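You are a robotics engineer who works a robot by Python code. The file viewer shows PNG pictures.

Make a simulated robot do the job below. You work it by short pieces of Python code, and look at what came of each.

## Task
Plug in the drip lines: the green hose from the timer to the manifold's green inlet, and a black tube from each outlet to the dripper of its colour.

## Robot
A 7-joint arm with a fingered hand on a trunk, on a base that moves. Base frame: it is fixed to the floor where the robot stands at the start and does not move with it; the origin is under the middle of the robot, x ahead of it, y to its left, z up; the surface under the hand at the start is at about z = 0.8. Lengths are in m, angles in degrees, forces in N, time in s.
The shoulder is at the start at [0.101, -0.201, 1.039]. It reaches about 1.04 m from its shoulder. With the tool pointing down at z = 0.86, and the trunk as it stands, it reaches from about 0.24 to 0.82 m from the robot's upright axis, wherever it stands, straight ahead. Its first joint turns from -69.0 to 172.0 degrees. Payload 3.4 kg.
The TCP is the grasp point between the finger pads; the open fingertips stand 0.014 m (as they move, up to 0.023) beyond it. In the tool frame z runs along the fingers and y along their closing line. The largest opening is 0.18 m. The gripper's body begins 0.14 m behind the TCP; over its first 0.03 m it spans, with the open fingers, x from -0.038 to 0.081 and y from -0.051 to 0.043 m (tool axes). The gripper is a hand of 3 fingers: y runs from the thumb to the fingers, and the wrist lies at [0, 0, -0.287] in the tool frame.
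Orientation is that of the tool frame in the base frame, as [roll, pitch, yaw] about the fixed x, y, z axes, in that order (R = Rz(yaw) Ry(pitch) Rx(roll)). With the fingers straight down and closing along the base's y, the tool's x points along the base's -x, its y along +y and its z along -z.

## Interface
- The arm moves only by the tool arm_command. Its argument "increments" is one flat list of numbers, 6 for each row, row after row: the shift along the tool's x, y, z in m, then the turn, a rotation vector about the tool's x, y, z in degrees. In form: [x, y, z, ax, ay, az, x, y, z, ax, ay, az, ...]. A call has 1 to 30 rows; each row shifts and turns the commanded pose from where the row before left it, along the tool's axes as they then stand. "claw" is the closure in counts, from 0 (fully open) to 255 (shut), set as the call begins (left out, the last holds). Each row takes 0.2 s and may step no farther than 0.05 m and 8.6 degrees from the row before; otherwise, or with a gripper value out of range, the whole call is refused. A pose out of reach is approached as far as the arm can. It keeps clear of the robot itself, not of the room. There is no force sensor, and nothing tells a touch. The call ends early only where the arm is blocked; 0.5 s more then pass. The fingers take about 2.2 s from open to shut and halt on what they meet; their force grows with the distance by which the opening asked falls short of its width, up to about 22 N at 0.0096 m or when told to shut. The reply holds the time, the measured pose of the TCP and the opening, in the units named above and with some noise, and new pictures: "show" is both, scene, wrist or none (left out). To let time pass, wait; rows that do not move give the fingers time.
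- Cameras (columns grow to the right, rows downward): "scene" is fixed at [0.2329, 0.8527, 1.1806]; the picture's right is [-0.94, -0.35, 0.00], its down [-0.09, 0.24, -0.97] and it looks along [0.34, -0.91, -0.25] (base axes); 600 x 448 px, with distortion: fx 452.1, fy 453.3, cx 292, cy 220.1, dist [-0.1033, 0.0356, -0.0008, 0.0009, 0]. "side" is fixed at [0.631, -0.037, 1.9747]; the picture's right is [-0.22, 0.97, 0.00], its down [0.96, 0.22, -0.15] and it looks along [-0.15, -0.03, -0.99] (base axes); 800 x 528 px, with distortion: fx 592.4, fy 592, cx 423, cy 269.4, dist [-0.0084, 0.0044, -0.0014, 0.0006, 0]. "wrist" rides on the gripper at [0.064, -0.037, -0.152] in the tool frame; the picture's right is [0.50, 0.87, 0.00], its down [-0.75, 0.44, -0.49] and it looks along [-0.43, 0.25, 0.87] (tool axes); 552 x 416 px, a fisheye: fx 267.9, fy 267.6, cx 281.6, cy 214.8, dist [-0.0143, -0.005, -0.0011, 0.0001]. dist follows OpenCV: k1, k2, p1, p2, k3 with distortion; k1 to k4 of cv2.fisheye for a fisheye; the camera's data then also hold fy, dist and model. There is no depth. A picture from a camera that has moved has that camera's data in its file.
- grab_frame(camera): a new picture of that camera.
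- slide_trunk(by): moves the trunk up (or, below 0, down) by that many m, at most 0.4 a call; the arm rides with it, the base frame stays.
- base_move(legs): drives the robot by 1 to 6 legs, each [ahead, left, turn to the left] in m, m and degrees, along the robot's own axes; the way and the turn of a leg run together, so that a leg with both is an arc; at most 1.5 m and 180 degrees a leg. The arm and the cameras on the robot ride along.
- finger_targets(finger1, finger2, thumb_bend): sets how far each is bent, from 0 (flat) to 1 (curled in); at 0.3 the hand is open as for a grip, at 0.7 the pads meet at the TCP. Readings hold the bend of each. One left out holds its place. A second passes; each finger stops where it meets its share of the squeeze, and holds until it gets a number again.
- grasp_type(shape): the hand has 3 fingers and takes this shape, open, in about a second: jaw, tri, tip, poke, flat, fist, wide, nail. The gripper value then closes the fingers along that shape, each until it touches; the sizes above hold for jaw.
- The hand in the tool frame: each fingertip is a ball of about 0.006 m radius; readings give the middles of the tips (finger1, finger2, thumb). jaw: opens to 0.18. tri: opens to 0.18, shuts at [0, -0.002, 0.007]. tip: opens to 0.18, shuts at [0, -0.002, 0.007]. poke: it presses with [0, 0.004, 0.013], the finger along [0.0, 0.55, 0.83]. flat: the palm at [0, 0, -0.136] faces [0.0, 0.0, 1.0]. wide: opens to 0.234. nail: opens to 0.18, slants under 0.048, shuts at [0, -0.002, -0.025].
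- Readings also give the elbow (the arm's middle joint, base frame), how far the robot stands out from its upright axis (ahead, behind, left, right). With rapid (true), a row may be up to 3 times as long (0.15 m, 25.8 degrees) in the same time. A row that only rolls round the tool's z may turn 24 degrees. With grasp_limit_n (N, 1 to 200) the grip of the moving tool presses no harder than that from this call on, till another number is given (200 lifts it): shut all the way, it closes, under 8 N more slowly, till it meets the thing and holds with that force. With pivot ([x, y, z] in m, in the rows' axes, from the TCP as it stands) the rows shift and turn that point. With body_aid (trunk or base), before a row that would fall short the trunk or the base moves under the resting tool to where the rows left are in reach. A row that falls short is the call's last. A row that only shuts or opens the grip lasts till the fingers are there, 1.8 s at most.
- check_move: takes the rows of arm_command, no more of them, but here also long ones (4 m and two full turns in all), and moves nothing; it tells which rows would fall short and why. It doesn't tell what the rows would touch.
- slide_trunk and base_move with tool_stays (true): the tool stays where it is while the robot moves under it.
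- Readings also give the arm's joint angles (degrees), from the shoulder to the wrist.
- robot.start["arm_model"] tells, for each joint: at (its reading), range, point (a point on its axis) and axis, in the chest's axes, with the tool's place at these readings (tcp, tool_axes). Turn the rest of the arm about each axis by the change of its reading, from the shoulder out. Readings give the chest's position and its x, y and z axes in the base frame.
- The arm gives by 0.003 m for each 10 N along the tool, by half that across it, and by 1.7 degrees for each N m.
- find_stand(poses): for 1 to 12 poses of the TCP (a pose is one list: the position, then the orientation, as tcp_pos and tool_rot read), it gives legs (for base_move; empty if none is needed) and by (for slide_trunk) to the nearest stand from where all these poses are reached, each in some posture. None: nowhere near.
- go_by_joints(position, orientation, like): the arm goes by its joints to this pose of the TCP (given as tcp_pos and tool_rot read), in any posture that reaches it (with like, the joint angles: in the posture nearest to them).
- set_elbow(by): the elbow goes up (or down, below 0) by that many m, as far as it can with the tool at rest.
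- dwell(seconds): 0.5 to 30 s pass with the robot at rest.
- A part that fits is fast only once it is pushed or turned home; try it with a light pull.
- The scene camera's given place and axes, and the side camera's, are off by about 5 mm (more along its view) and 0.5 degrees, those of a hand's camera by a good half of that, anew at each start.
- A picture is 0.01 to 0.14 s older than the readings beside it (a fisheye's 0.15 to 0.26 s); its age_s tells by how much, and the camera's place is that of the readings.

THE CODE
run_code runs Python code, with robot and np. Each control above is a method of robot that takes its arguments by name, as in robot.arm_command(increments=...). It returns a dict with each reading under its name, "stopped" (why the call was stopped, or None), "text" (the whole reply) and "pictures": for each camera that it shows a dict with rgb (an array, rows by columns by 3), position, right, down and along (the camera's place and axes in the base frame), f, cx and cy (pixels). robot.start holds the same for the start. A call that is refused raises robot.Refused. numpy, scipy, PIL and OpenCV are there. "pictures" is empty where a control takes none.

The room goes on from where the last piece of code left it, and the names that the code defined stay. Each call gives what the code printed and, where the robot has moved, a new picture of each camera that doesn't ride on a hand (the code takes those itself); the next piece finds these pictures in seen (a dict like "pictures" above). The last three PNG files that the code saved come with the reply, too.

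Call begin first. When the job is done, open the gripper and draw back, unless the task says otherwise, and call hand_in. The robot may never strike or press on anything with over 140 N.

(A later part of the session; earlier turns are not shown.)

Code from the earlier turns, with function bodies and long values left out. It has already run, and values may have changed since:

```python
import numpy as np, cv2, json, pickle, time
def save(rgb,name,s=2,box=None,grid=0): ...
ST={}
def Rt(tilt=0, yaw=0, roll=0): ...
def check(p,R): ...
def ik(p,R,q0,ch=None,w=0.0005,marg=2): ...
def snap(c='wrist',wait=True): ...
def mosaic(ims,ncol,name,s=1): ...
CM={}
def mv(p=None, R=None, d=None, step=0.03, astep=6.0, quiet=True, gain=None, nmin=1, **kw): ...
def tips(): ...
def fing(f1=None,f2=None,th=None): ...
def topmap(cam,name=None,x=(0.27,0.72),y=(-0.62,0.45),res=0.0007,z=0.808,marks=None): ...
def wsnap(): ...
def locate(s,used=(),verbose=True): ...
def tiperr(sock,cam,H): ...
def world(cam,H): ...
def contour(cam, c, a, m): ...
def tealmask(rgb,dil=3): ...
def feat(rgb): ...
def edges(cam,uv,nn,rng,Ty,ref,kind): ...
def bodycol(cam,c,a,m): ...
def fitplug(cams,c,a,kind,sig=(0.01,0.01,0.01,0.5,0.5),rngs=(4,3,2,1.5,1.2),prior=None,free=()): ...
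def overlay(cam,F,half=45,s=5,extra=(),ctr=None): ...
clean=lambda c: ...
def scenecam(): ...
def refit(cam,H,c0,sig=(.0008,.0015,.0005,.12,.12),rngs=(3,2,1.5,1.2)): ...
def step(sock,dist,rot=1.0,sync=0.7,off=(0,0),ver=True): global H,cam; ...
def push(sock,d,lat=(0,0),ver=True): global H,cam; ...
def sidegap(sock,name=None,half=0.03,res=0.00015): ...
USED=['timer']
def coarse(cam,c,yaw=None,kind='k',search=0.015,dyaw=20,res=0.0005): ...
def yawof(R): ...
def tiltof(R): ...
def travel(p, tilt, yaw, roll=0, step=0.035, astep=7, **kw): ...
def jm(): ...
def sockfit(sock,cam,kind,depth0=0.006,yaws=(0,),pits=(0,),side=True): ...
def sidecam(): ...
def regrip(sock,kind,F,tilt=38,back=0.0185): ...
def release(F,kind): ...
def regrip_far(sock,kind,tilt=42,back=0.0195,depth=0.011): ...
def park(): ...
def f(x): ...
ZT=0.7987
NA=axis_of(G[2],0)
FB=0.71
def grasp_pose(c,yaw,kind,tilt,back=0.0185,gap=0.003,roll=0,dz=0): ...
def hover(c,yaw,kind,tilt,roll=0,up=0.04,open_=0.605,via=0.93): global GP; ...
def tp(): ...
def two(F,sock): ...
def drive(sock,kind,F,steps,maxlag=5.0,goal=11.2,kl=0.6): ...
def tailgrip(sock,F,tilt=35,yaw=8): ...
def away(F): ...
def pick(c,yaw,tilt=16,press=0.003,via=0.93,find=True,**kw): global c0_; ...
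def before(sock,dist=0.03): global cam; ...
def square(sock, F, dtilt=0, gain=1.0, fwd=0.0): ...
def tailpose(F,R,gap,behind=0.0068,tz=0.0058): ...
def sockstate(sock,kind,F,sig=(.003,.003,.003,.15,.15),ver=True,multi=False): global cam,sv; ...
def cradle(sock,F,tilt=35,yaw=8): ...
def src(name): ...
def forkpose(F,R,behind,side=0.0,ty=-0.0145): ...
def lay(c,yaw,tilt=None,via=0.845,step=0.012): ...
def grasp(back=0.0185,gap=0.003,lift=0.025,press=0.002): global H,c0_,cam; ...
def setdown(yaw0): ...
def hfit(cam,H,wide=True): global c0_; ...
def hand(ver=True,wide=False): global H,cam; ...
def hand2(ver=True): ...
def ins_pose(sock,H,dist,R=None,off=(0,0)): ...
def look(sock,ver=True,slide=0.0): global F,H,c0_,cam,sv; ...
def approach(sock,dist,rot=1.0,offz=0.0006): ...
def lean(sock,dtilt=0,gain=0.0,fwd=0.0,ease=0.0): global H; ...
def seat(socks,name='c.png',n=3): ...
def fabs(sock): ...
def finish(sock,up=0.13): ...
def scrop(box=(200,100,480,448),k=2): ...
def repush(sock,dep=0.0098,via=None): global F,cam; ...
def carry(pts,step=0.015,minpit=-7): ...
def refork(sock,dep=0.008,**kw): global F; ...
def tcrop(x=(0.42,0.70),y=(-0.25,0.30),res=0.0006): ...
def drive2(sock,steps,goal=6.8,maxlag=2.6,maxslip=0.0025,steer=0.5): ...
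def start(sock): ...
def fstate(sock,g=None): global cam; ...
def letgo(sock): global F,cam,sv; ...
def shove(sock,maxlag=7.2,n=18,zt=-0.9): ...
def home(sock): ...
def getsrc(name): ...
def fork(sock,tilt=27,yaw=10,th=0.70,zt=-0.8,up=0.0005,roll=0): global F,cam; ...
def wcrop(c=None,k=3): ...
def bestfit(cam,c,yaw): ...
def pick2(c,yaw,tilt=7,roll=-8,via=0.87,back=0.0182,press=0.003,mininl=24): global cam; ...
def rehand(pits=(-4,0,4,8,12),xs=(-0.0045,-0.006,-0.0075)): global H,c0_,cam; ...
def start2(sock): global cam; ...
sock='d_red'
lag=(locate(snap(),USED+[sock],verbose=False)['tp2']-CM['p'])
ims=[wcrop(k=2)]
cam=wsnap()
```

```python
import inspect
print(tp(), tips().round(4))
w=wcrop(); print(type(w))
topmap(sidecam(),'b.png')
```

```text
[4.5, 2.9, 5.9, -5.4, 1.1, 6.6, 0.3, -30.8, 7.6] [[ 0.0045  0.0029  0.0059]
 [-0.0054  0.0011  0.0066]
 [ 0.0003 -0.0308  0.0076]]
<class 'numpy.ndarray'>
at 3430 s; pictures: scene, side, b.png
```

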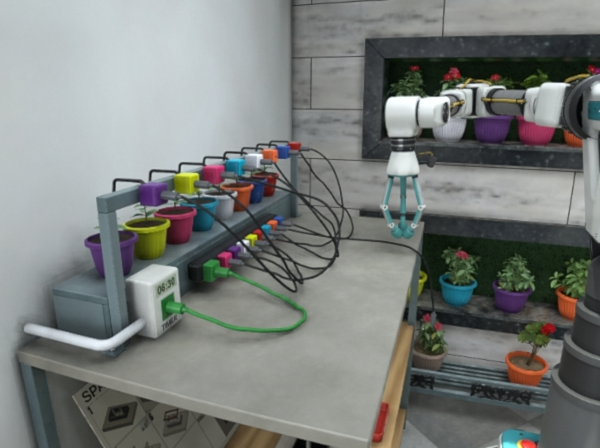

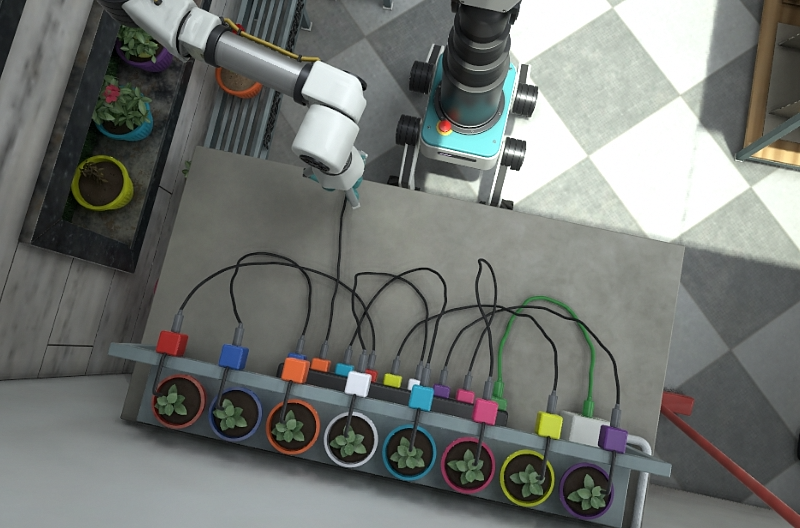

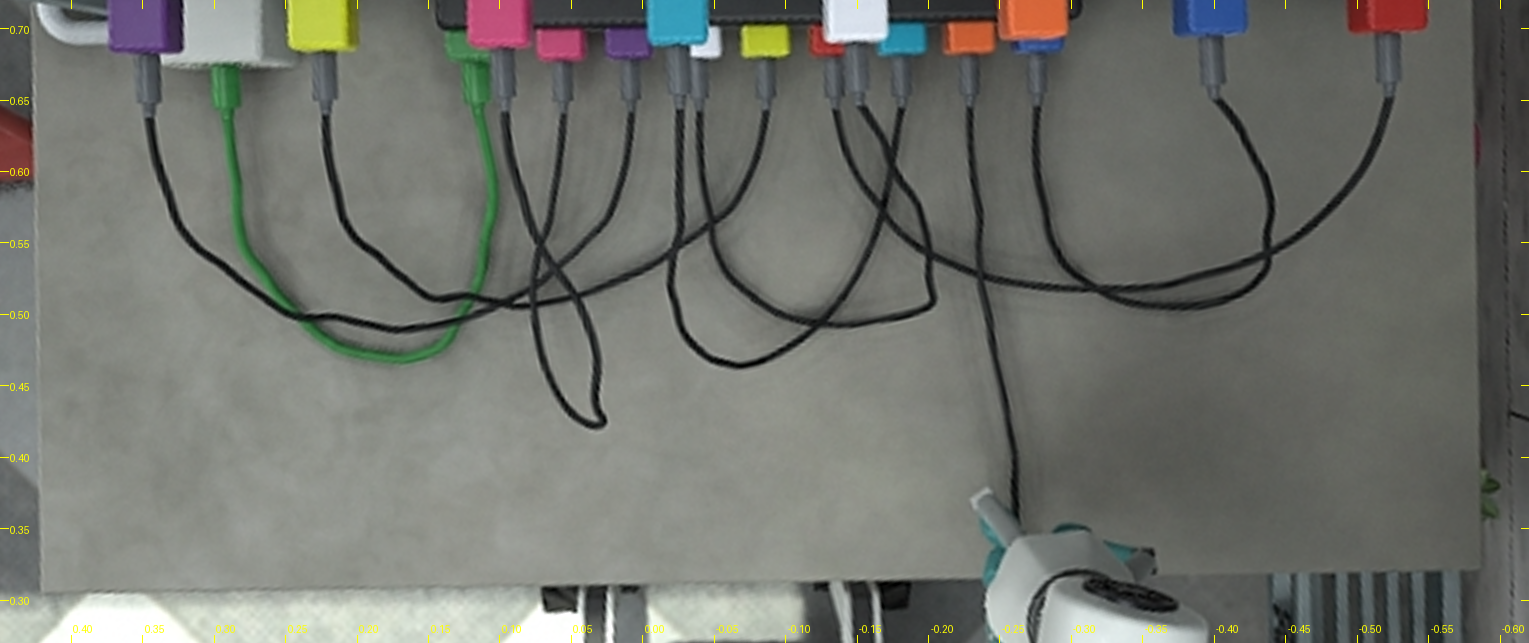

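```python
i0=wcrop()
print(CM['p'],CM['R'].round(3))
mv([0.35,-0.249,ZT+0.035],step=0.008,gain=0); i1=wcrop()
mv([0.35,-0.249,ZT+0.018],step=0.006,gain=0); i2=wcrop()
print(tp())
mosaic([i0,i1,i2],3,'a.png')
```

```text
[ 0.3498 -0.2492  0.8623] [[-0.993 -0.103 -0.051]
 [-0.103  0.995 -0.007]
 [ 0.052 -0.002 -0.999]]
[4.5, 2.9, 5.9, -5.4, 1.1, 6.6, 0.3, -30.8, 7.6]
at 3435 s; pictures: scene, side, a.png
```

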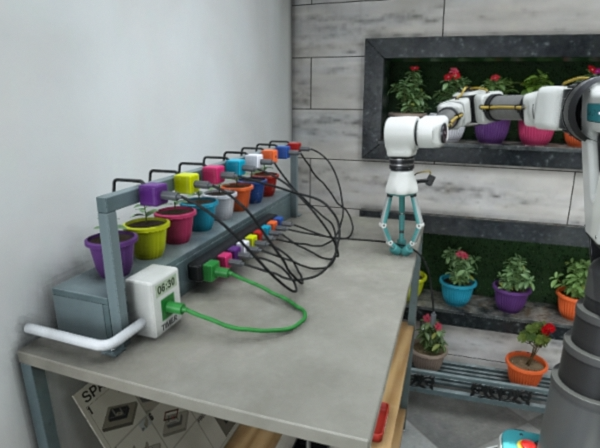

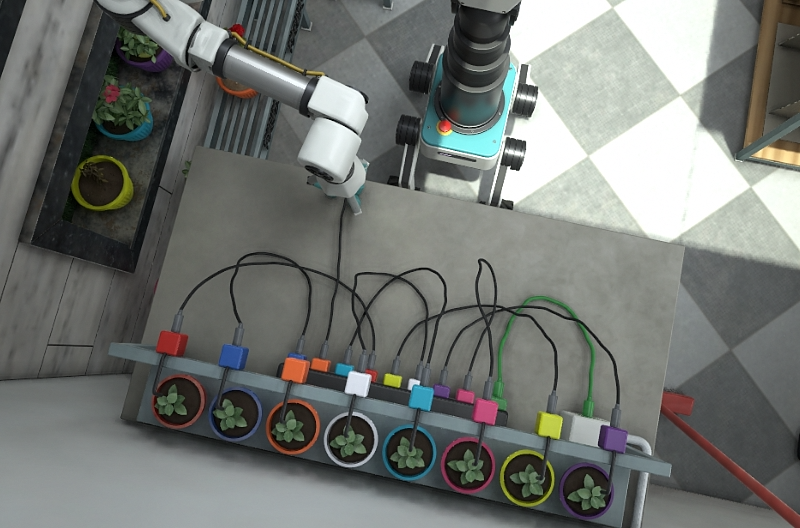

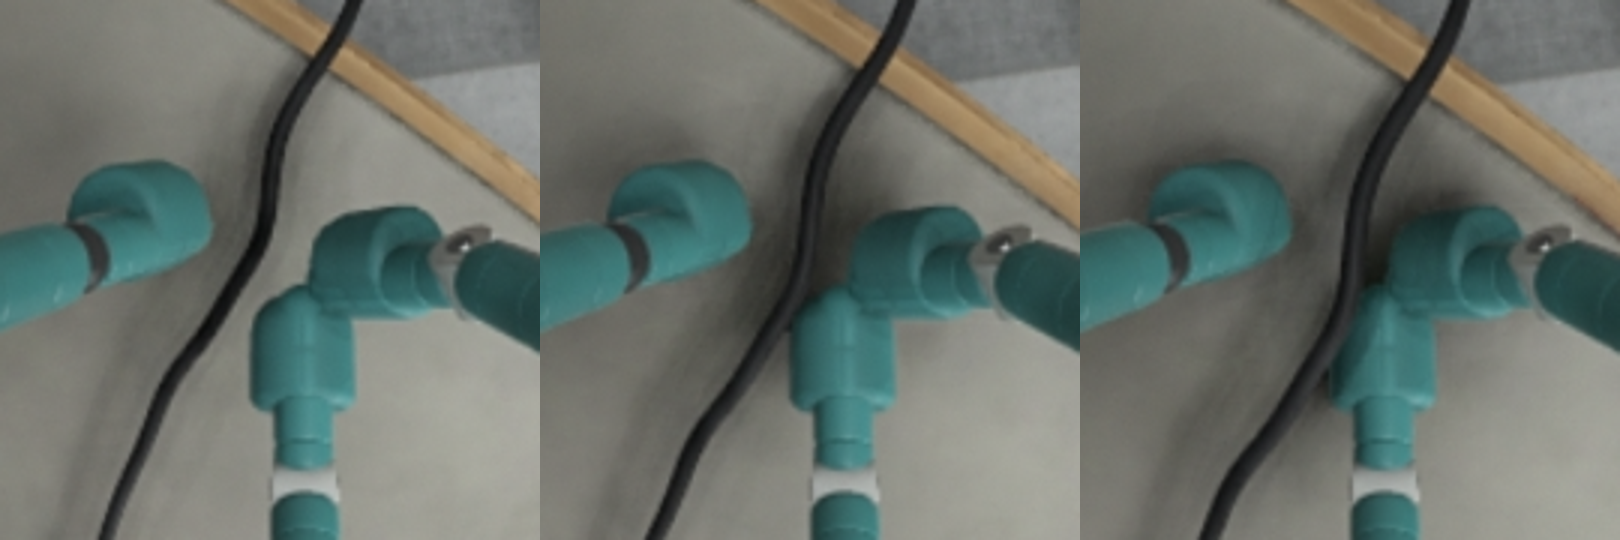

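```python
mv([0.35,-0.256,ZT+0.016],step=0.004,gain=0); i0=wcrop()
fing(th=0.72); i1=wcrop(); print(tp())
mv([0.352,-0.258,ZT+0.045],step=0.006,gain=0); i2=wcrop(); print(tp())
mosaic([i0,i1,i2],3,'a.png')
```

```text
[4.5, 2.9, 5.9, -5.4, 1.1, 6.6, 0.1, -19.2, 9.7]
[4.5, 2.9, 5.9, -5.4, 1.1, 6.6, -0.2, -13.1, 10.4]
at 3441 s; pictures: scene, side, a.png
```

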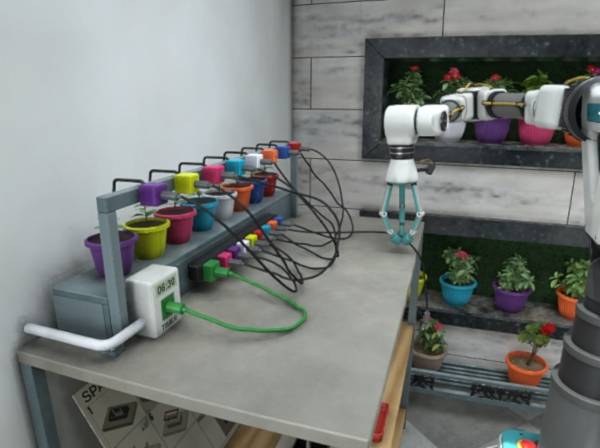

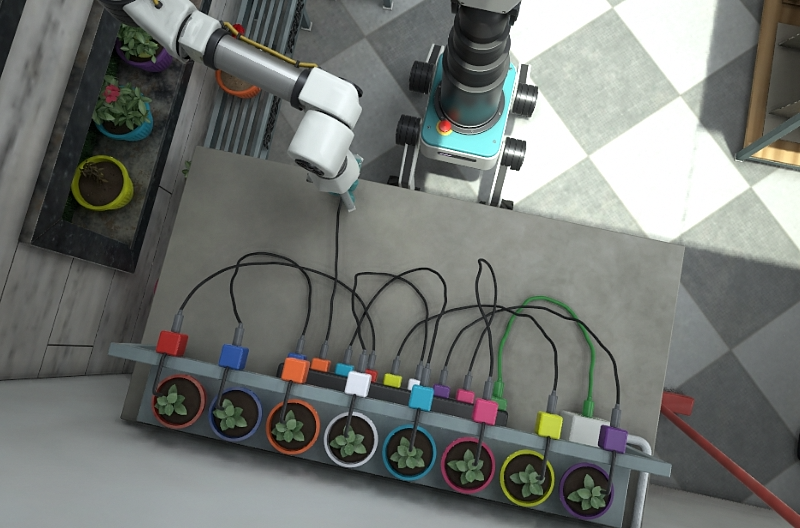

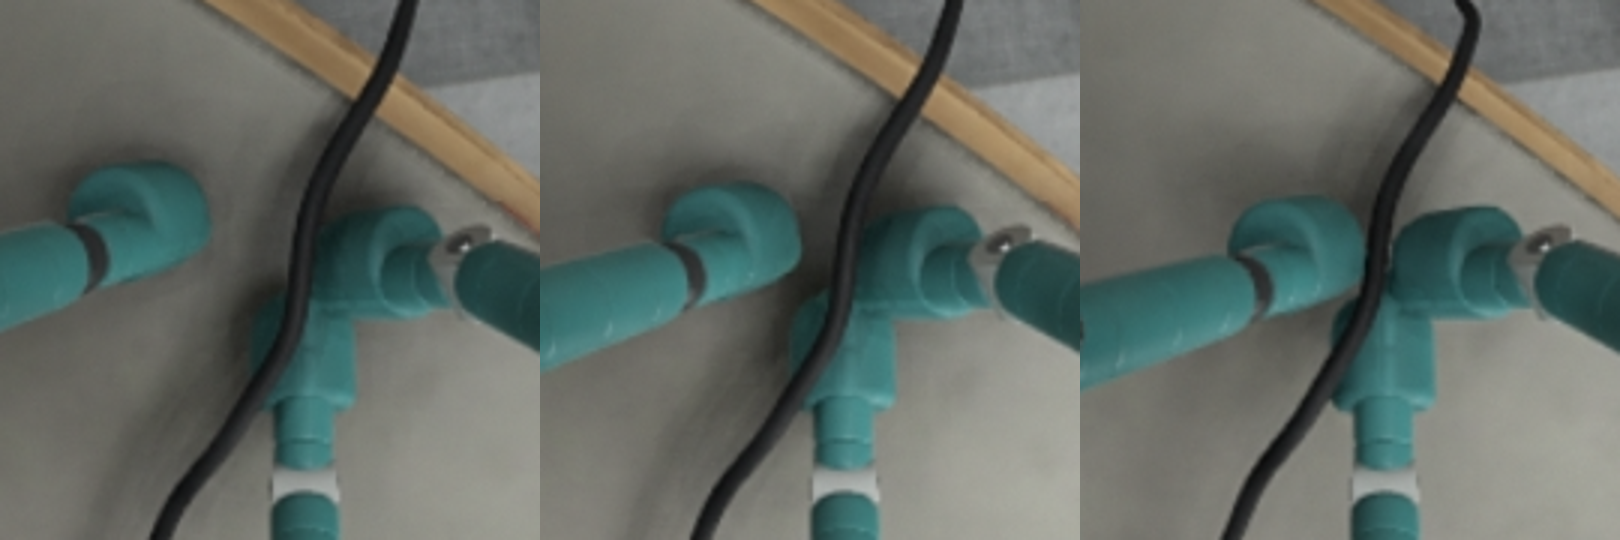

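```python
fing(th=0.72); i1=wcrop(); print(tp())
robot.dwell(seconds=0.5); i2=wcrop(); print(tp())
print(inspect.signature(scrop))
sc=robot.grab_frame(camera='scene')['pictures']['scene']['rgb']
i3=cv2.resize(sc[190:370,310:490],None,fx=3,fy=3,interpolation=cv2.INTER_CUBIC)
mosaic([i1,i2,i3],3,'a.png')
```

```text
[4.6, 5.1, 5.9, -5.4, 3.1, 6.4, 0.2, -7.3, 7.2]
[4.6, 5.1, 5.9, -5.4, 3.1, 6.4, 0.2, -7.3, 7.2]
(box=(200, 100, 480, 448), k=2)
at 3445 s; pictures: scene, side, a.png
```

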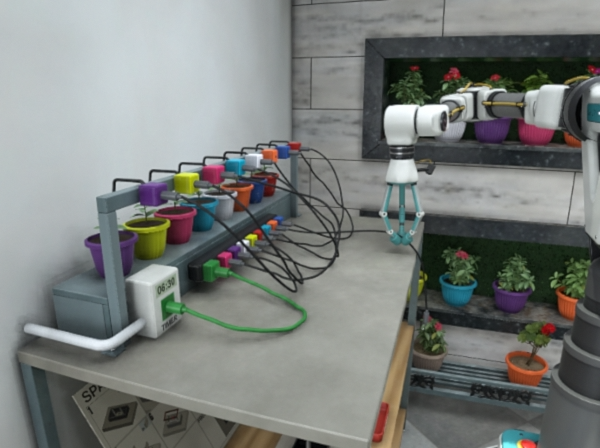

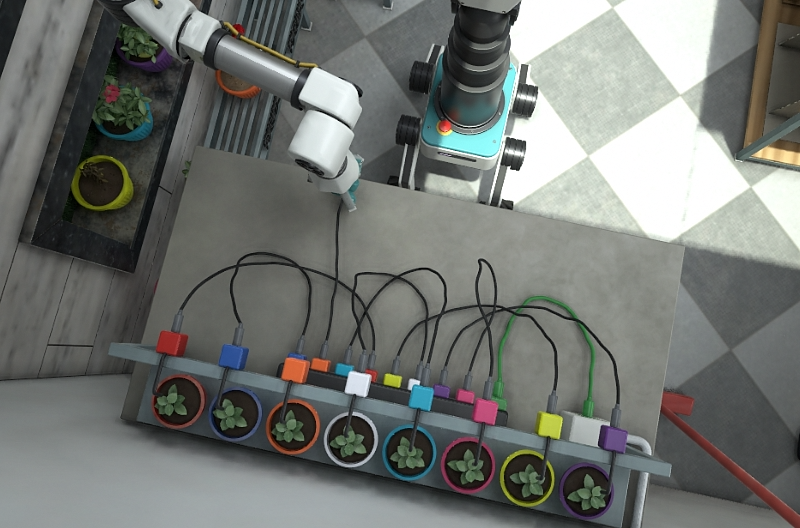

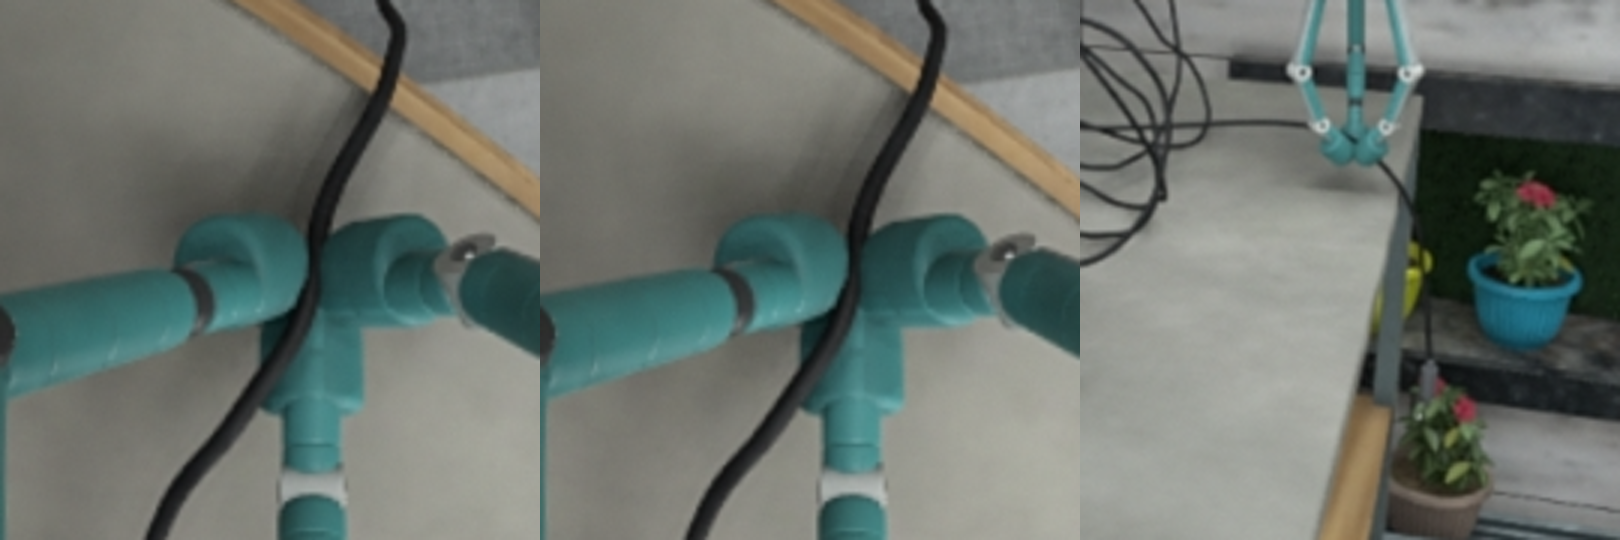

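```python
ims=[]
def sc3(box=(290,130,470,370),k=2.25):
    sc=robot.grab_frame(camera='scene')['pictures']['scene']['rgb']
    return cv2.resize(sc[box[1]:box[3],box[0]:box[2]],None,fx=k,fy=k,interpolation=cv2.INTER_CUBIC)
for p in [(0.357,-0.262,0.88),(0.373,-0.27,0.94),(0.398,-0.275,0.99)]:
    travel(p,-3,6,step=0.01); ims.append(sc3()); print(tp())
seat(['m_orange'],'c.png',2)
mosaic(ims,3,'a.png'); save(wcrop(),'b.png',1)
```

```text
[4.6, 5.1, 5.9, -5.4, 3.1, 6.4, 0.2, -7.3, 7.2]
[4.6, 5.1, 5.9, -5.4, 3.1, 6.4, 0.0, -6.0, 7.2]
[4.6, 5.1, 5.9, -5.4, 3.1, 6.4, 0.0, -6.0, 7.2]
m_orange tail end 36.0 (contrast 41)
at 3453 s; pictures: scene, side, c.png, a.png, b.png
```

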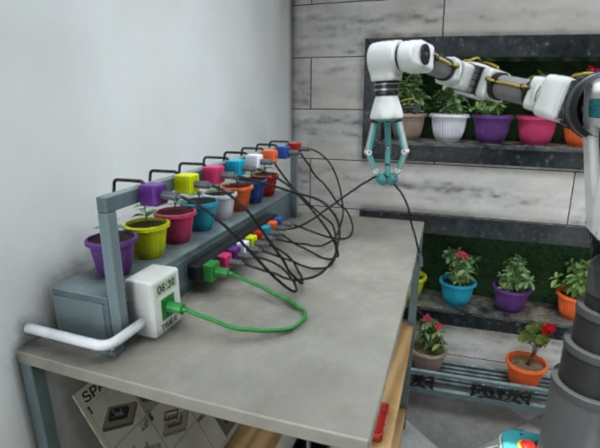

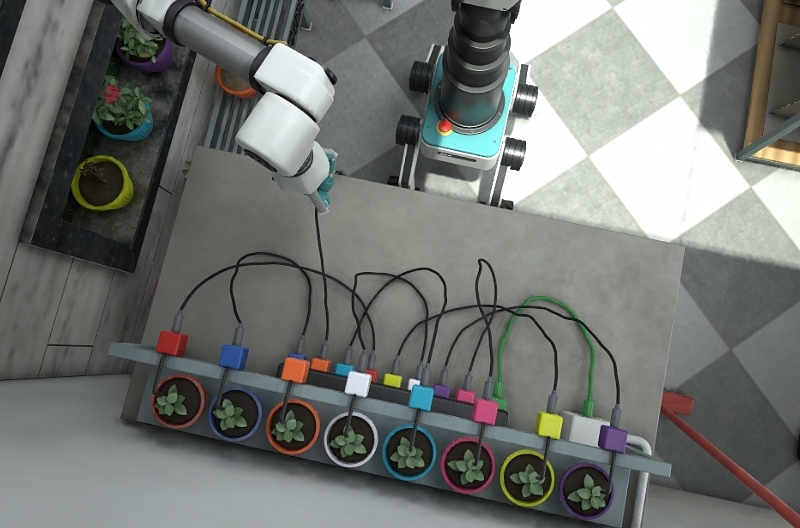

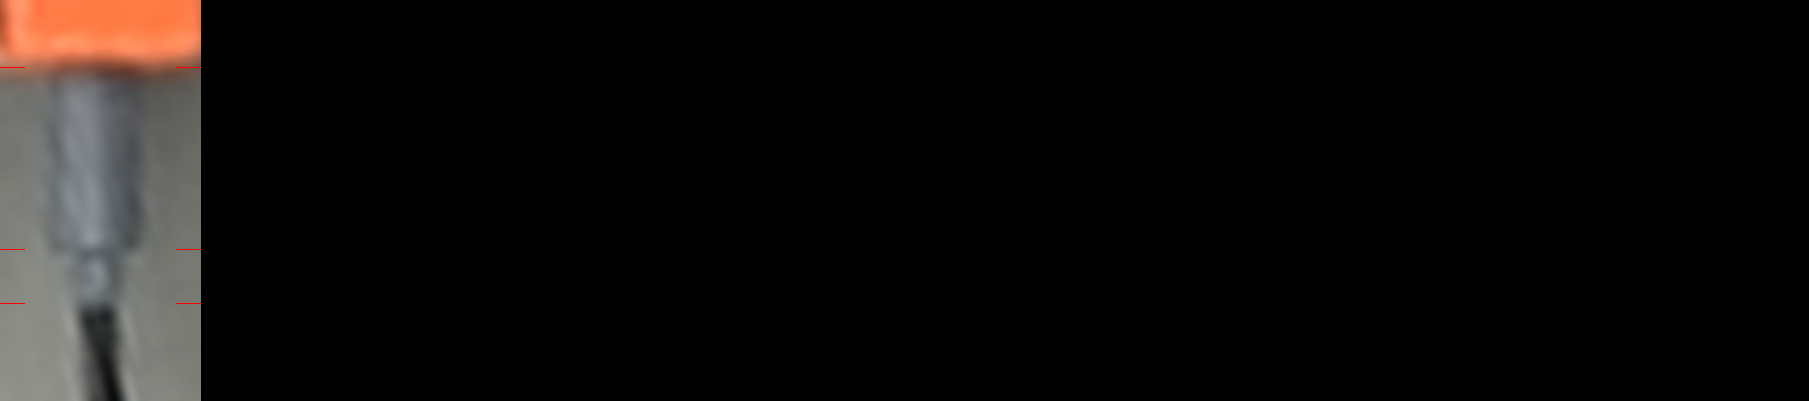

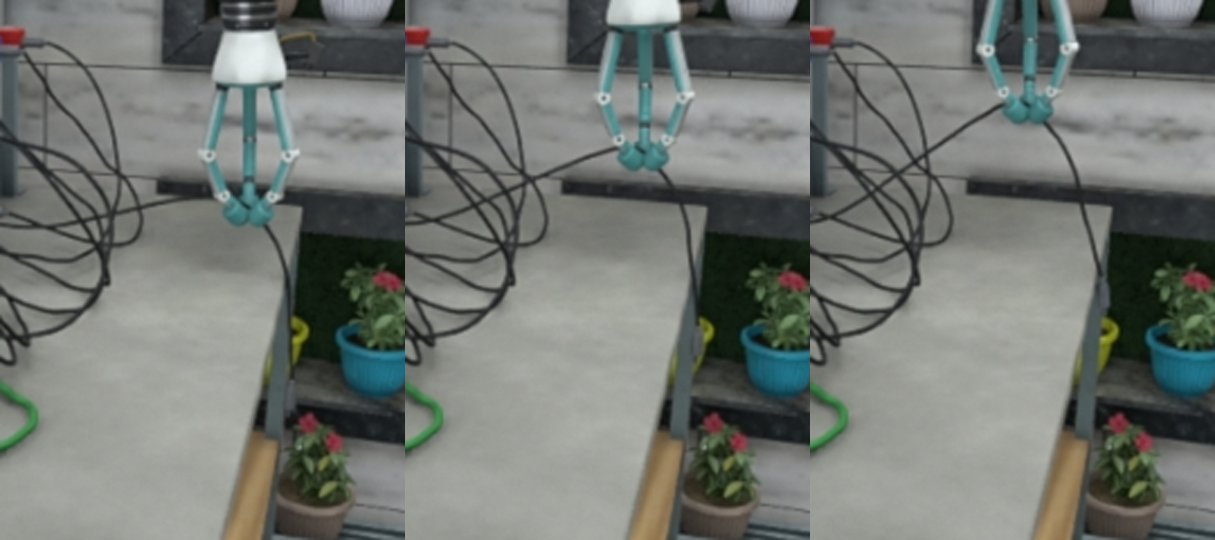

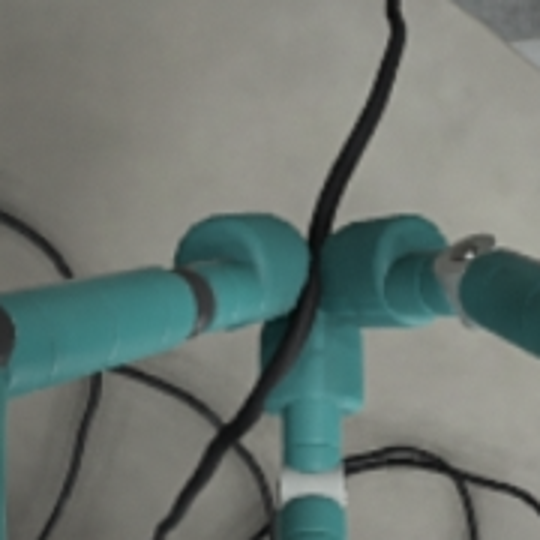

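```python
ims=[]
for p in [(0.414,-0.28,1.01),(0.432,-0.285,1.03),(0.448,-0.29,1.045)]:
    travel(p,-3,6,step=0.006); ims.append(sc3()); print(tp())
seat(['m_orange'],'c.png',2)
mosaic(ims,3,'a.png'); save(wcrop(),'b.png',1)
```

```text
[4.6, 5.1, 5.9, -5.4, 3.1, 6.4, 0.0, -6.0, 7.2]
[4.6, 5.1, 5.9, -5.4, 3.1, 6.4, 0.0, -6.0, 7.2]
[4.6, 5.1, 5.9, -5.4, 3.1, 6.4, 0.0, -6.0, 7.2]
m_orange tail end 35.2 (contrast 43)
at 3460 s; pictures: scene, side, c.png, a.png, b.png
```

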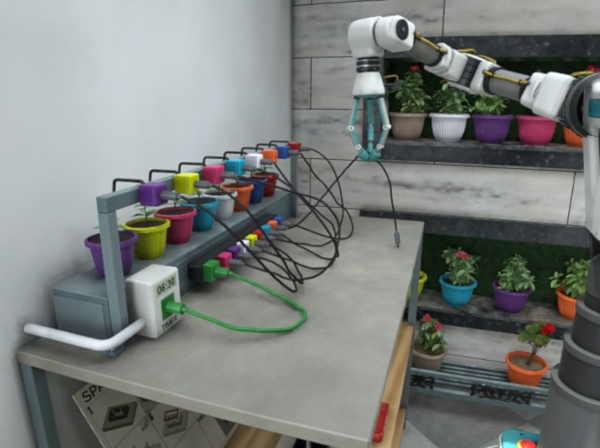

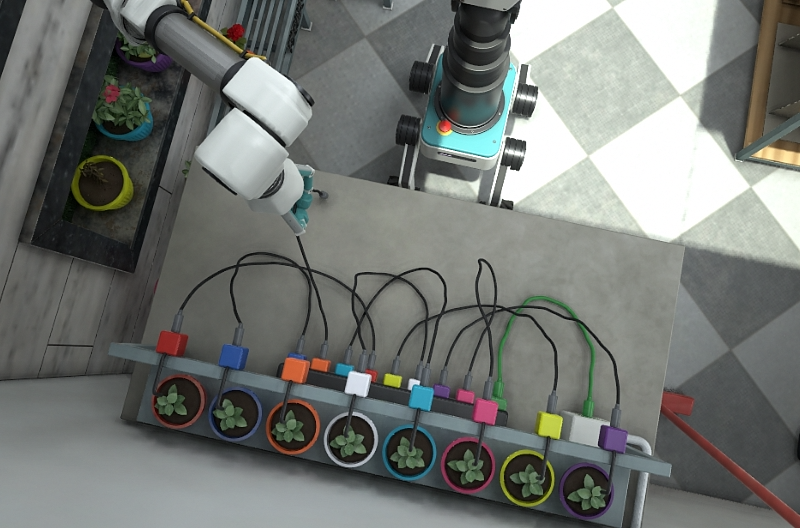

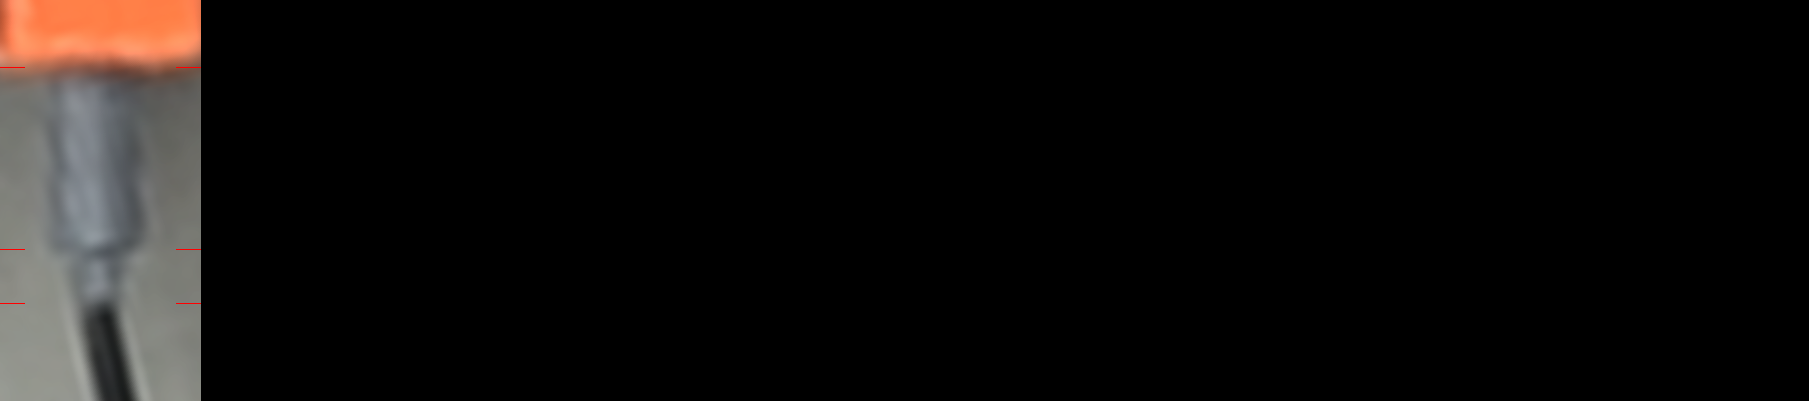

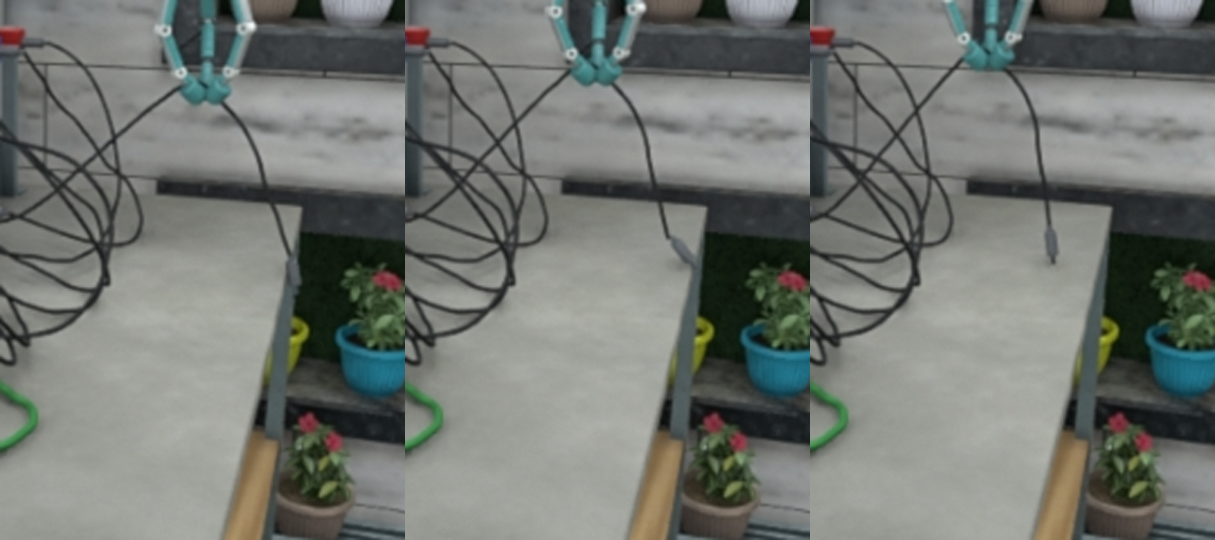

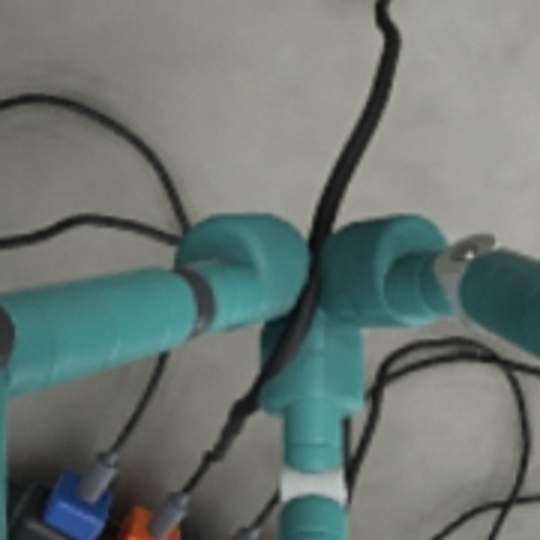

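```python
ims=[]
for p,y in [((0.45,-0.305,1.04),30),((0.45,-0.325,1.032),60)]:
    travel(p,-3,y,step=0.008,astep=4); ims.append(sc3()); print(tp())
robot.dwell(seconds=1)
seat(['m_orange'],'c.png',2)
ims.append(wcrop())
mosaic(ims,3,'a.png'); save(snap()['rgb'],'b.png',1.5)
```

```text
[4.6, 5.1, 5.9, -5.4, 3.1, 6.4, 0.0, -6.0, 7.2]
[4.6, 5.1, 5.9, -5.4, 3.1, 6.4, 0.0, -6.0, 7.2]
m_orange tail end 35.5 (contrast 43)
at 3468 s; pictures: scene, side, c.png, a.png, b.png
```

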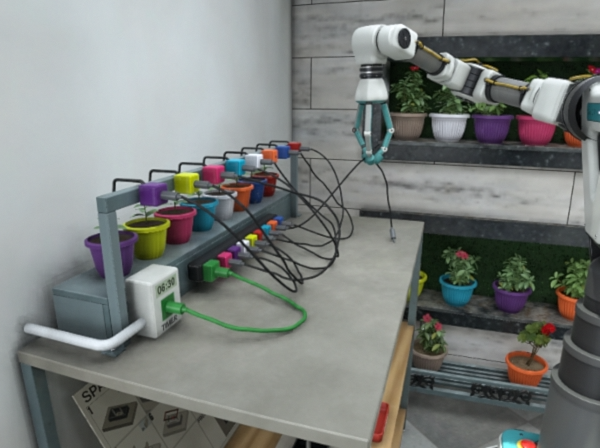

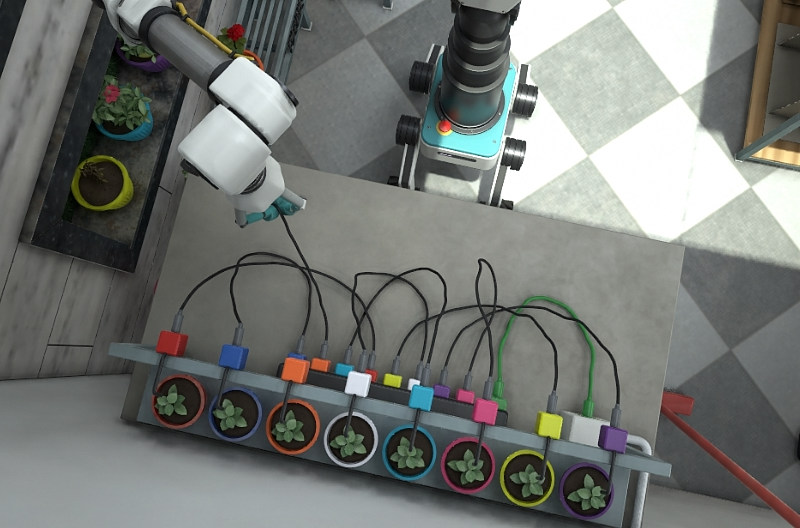

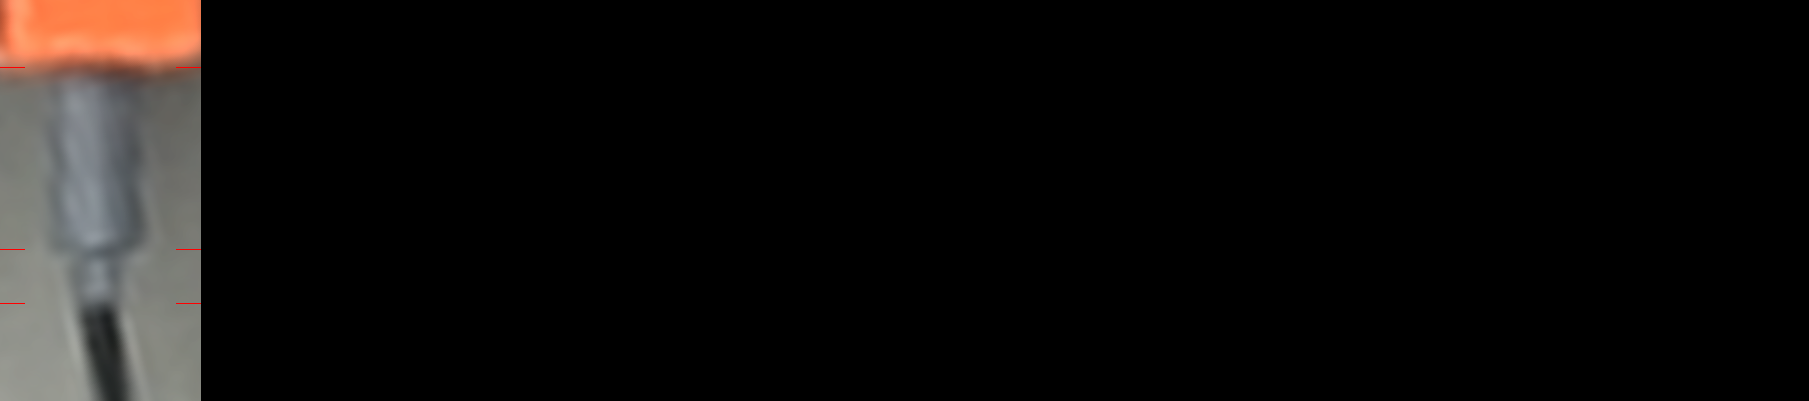

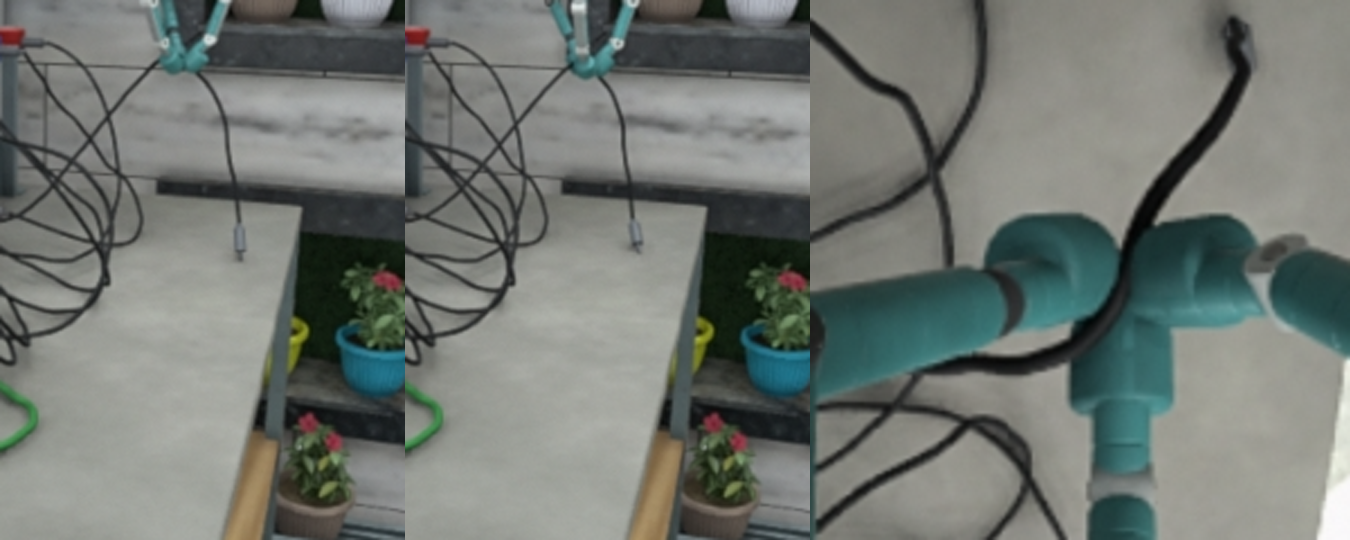

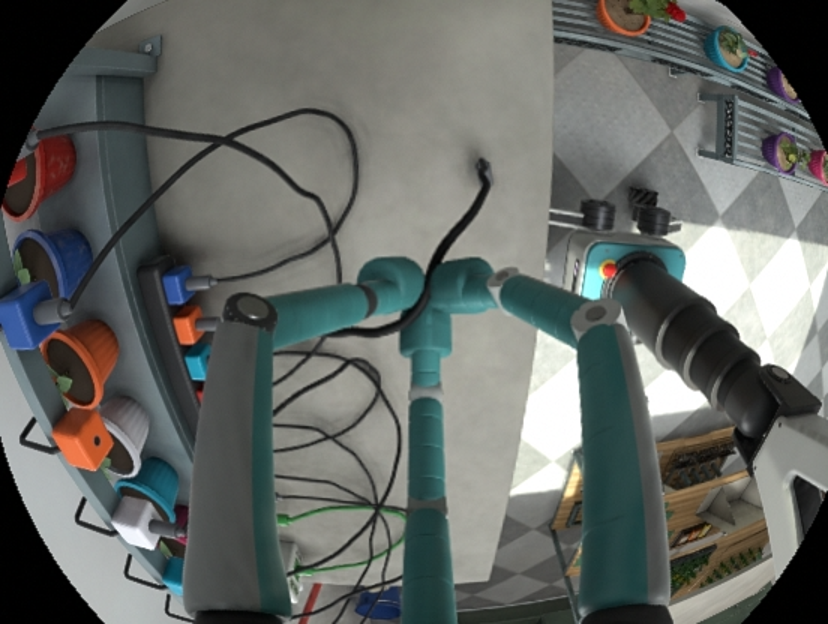

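```python
ims=[]
travel((0.452,-0.32,1.04),-3,75,step=0.008,astep=4)
travel((0.452,-0.32,1.04),-3,95,step=0.008,astep=4); ims.append(sc3()); print(tp(),CM['p'])
robot.dwell(seconds=1)
ims.append(wcrop())
mosaic(ims,3,'a.png'); save(snap()['rgb'],'b.png',1.5)
r=robot.dwell(seconds=0.5); print(r['text'][:900])
```

```text
[4.6, 5.1, 5.9, -5.4, 3.1, 6.4, -0.3, -7.1, 7.2] [ 0.452 -0.32   1.04 ]
time: 3473.9
tcp_pos: [0.4522, -0.3217, 1.0409]
tool_rot: [179.9, -2.6, -85.0]
width: 0.0
shape: fingers
bend: [0.7, 0.7, 0.7]
fingertips: [[0.0046, 0.0051, 0.0059], [-0.0054, 0.0031, 0.0064], [-0.0003, -0.0071, 0.0072]]
joint angles: [104.6, 54.0, -81.1, 115.1, 101.6, -105.4, -122.3]
elbow: [0.201, -0.563, 1.2423]
trunk travel left (down, up): [-0.299, 0.244]
robot x, y, heading: [-0.0812, -0.0688, -0.1]
stands out: [0.601, 0.277, 0.27, 0.574]
chest position: [-0.0596, -0.0743, 1.1919]
chest axes: [[0.9971, -0.0007, -0.0763], [0.001, 1.0, 0.0046], [0.0763, -0.0047, 0.9971]]
at 3474 s; pictures: scene, side, a.png, b.png
```

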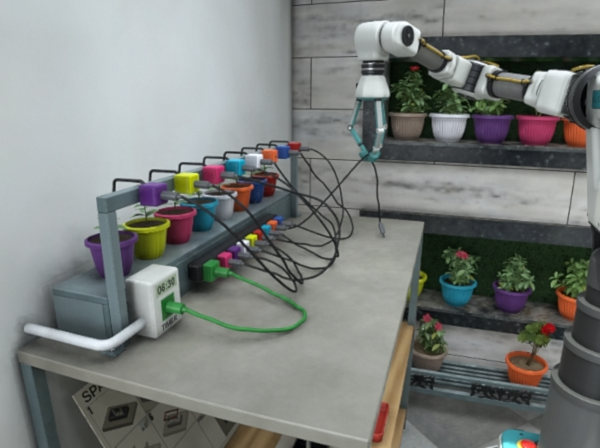

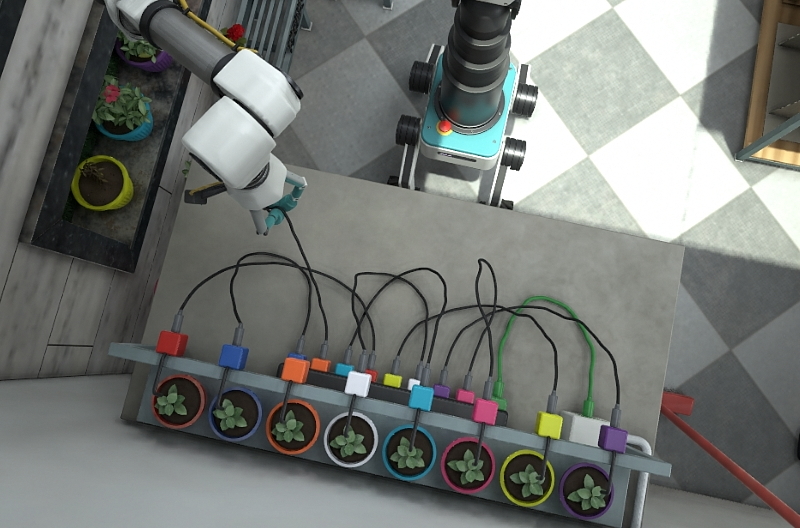

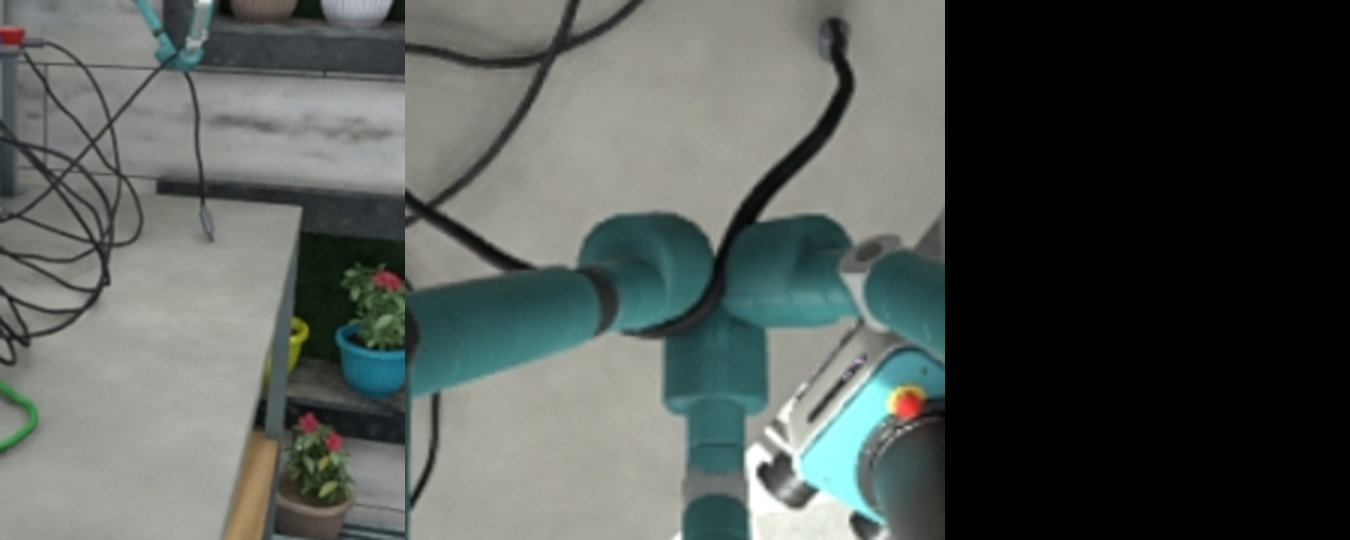

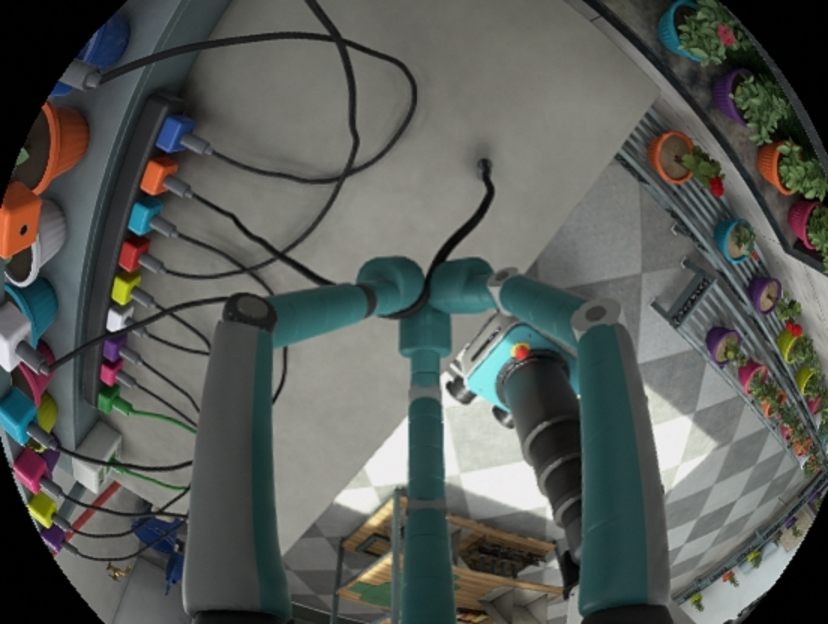

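```python
ims=[]
for p,y in [((0.44,-0.315,1.015),95),((0.42,-0.295,0.99),92),((0.40,-0.285,0.96),90)]:
    travel(p,-3,y,step=0.007,astep=4); ims.append(sc3()); print(tp())
mosaic(ims,3,'a.png'); save(snap()['rgb'],'b.png',1.5)
```

```text
[4.6, 5.1, 5.9, -5.4, 3.1, 6.4, -0.3, -7.1, 7.2]
[4.6, 5.1, 5.9, -5.4, 3.1, 6.4, -0.3, -7.1, 7.2]
[4.6, 5.1, 5.9, -5.4, 3.1, 6.4, -0.3, -7.1, 7.2]
at 3481 s; pictures: scene, side, a.png, b.png
```

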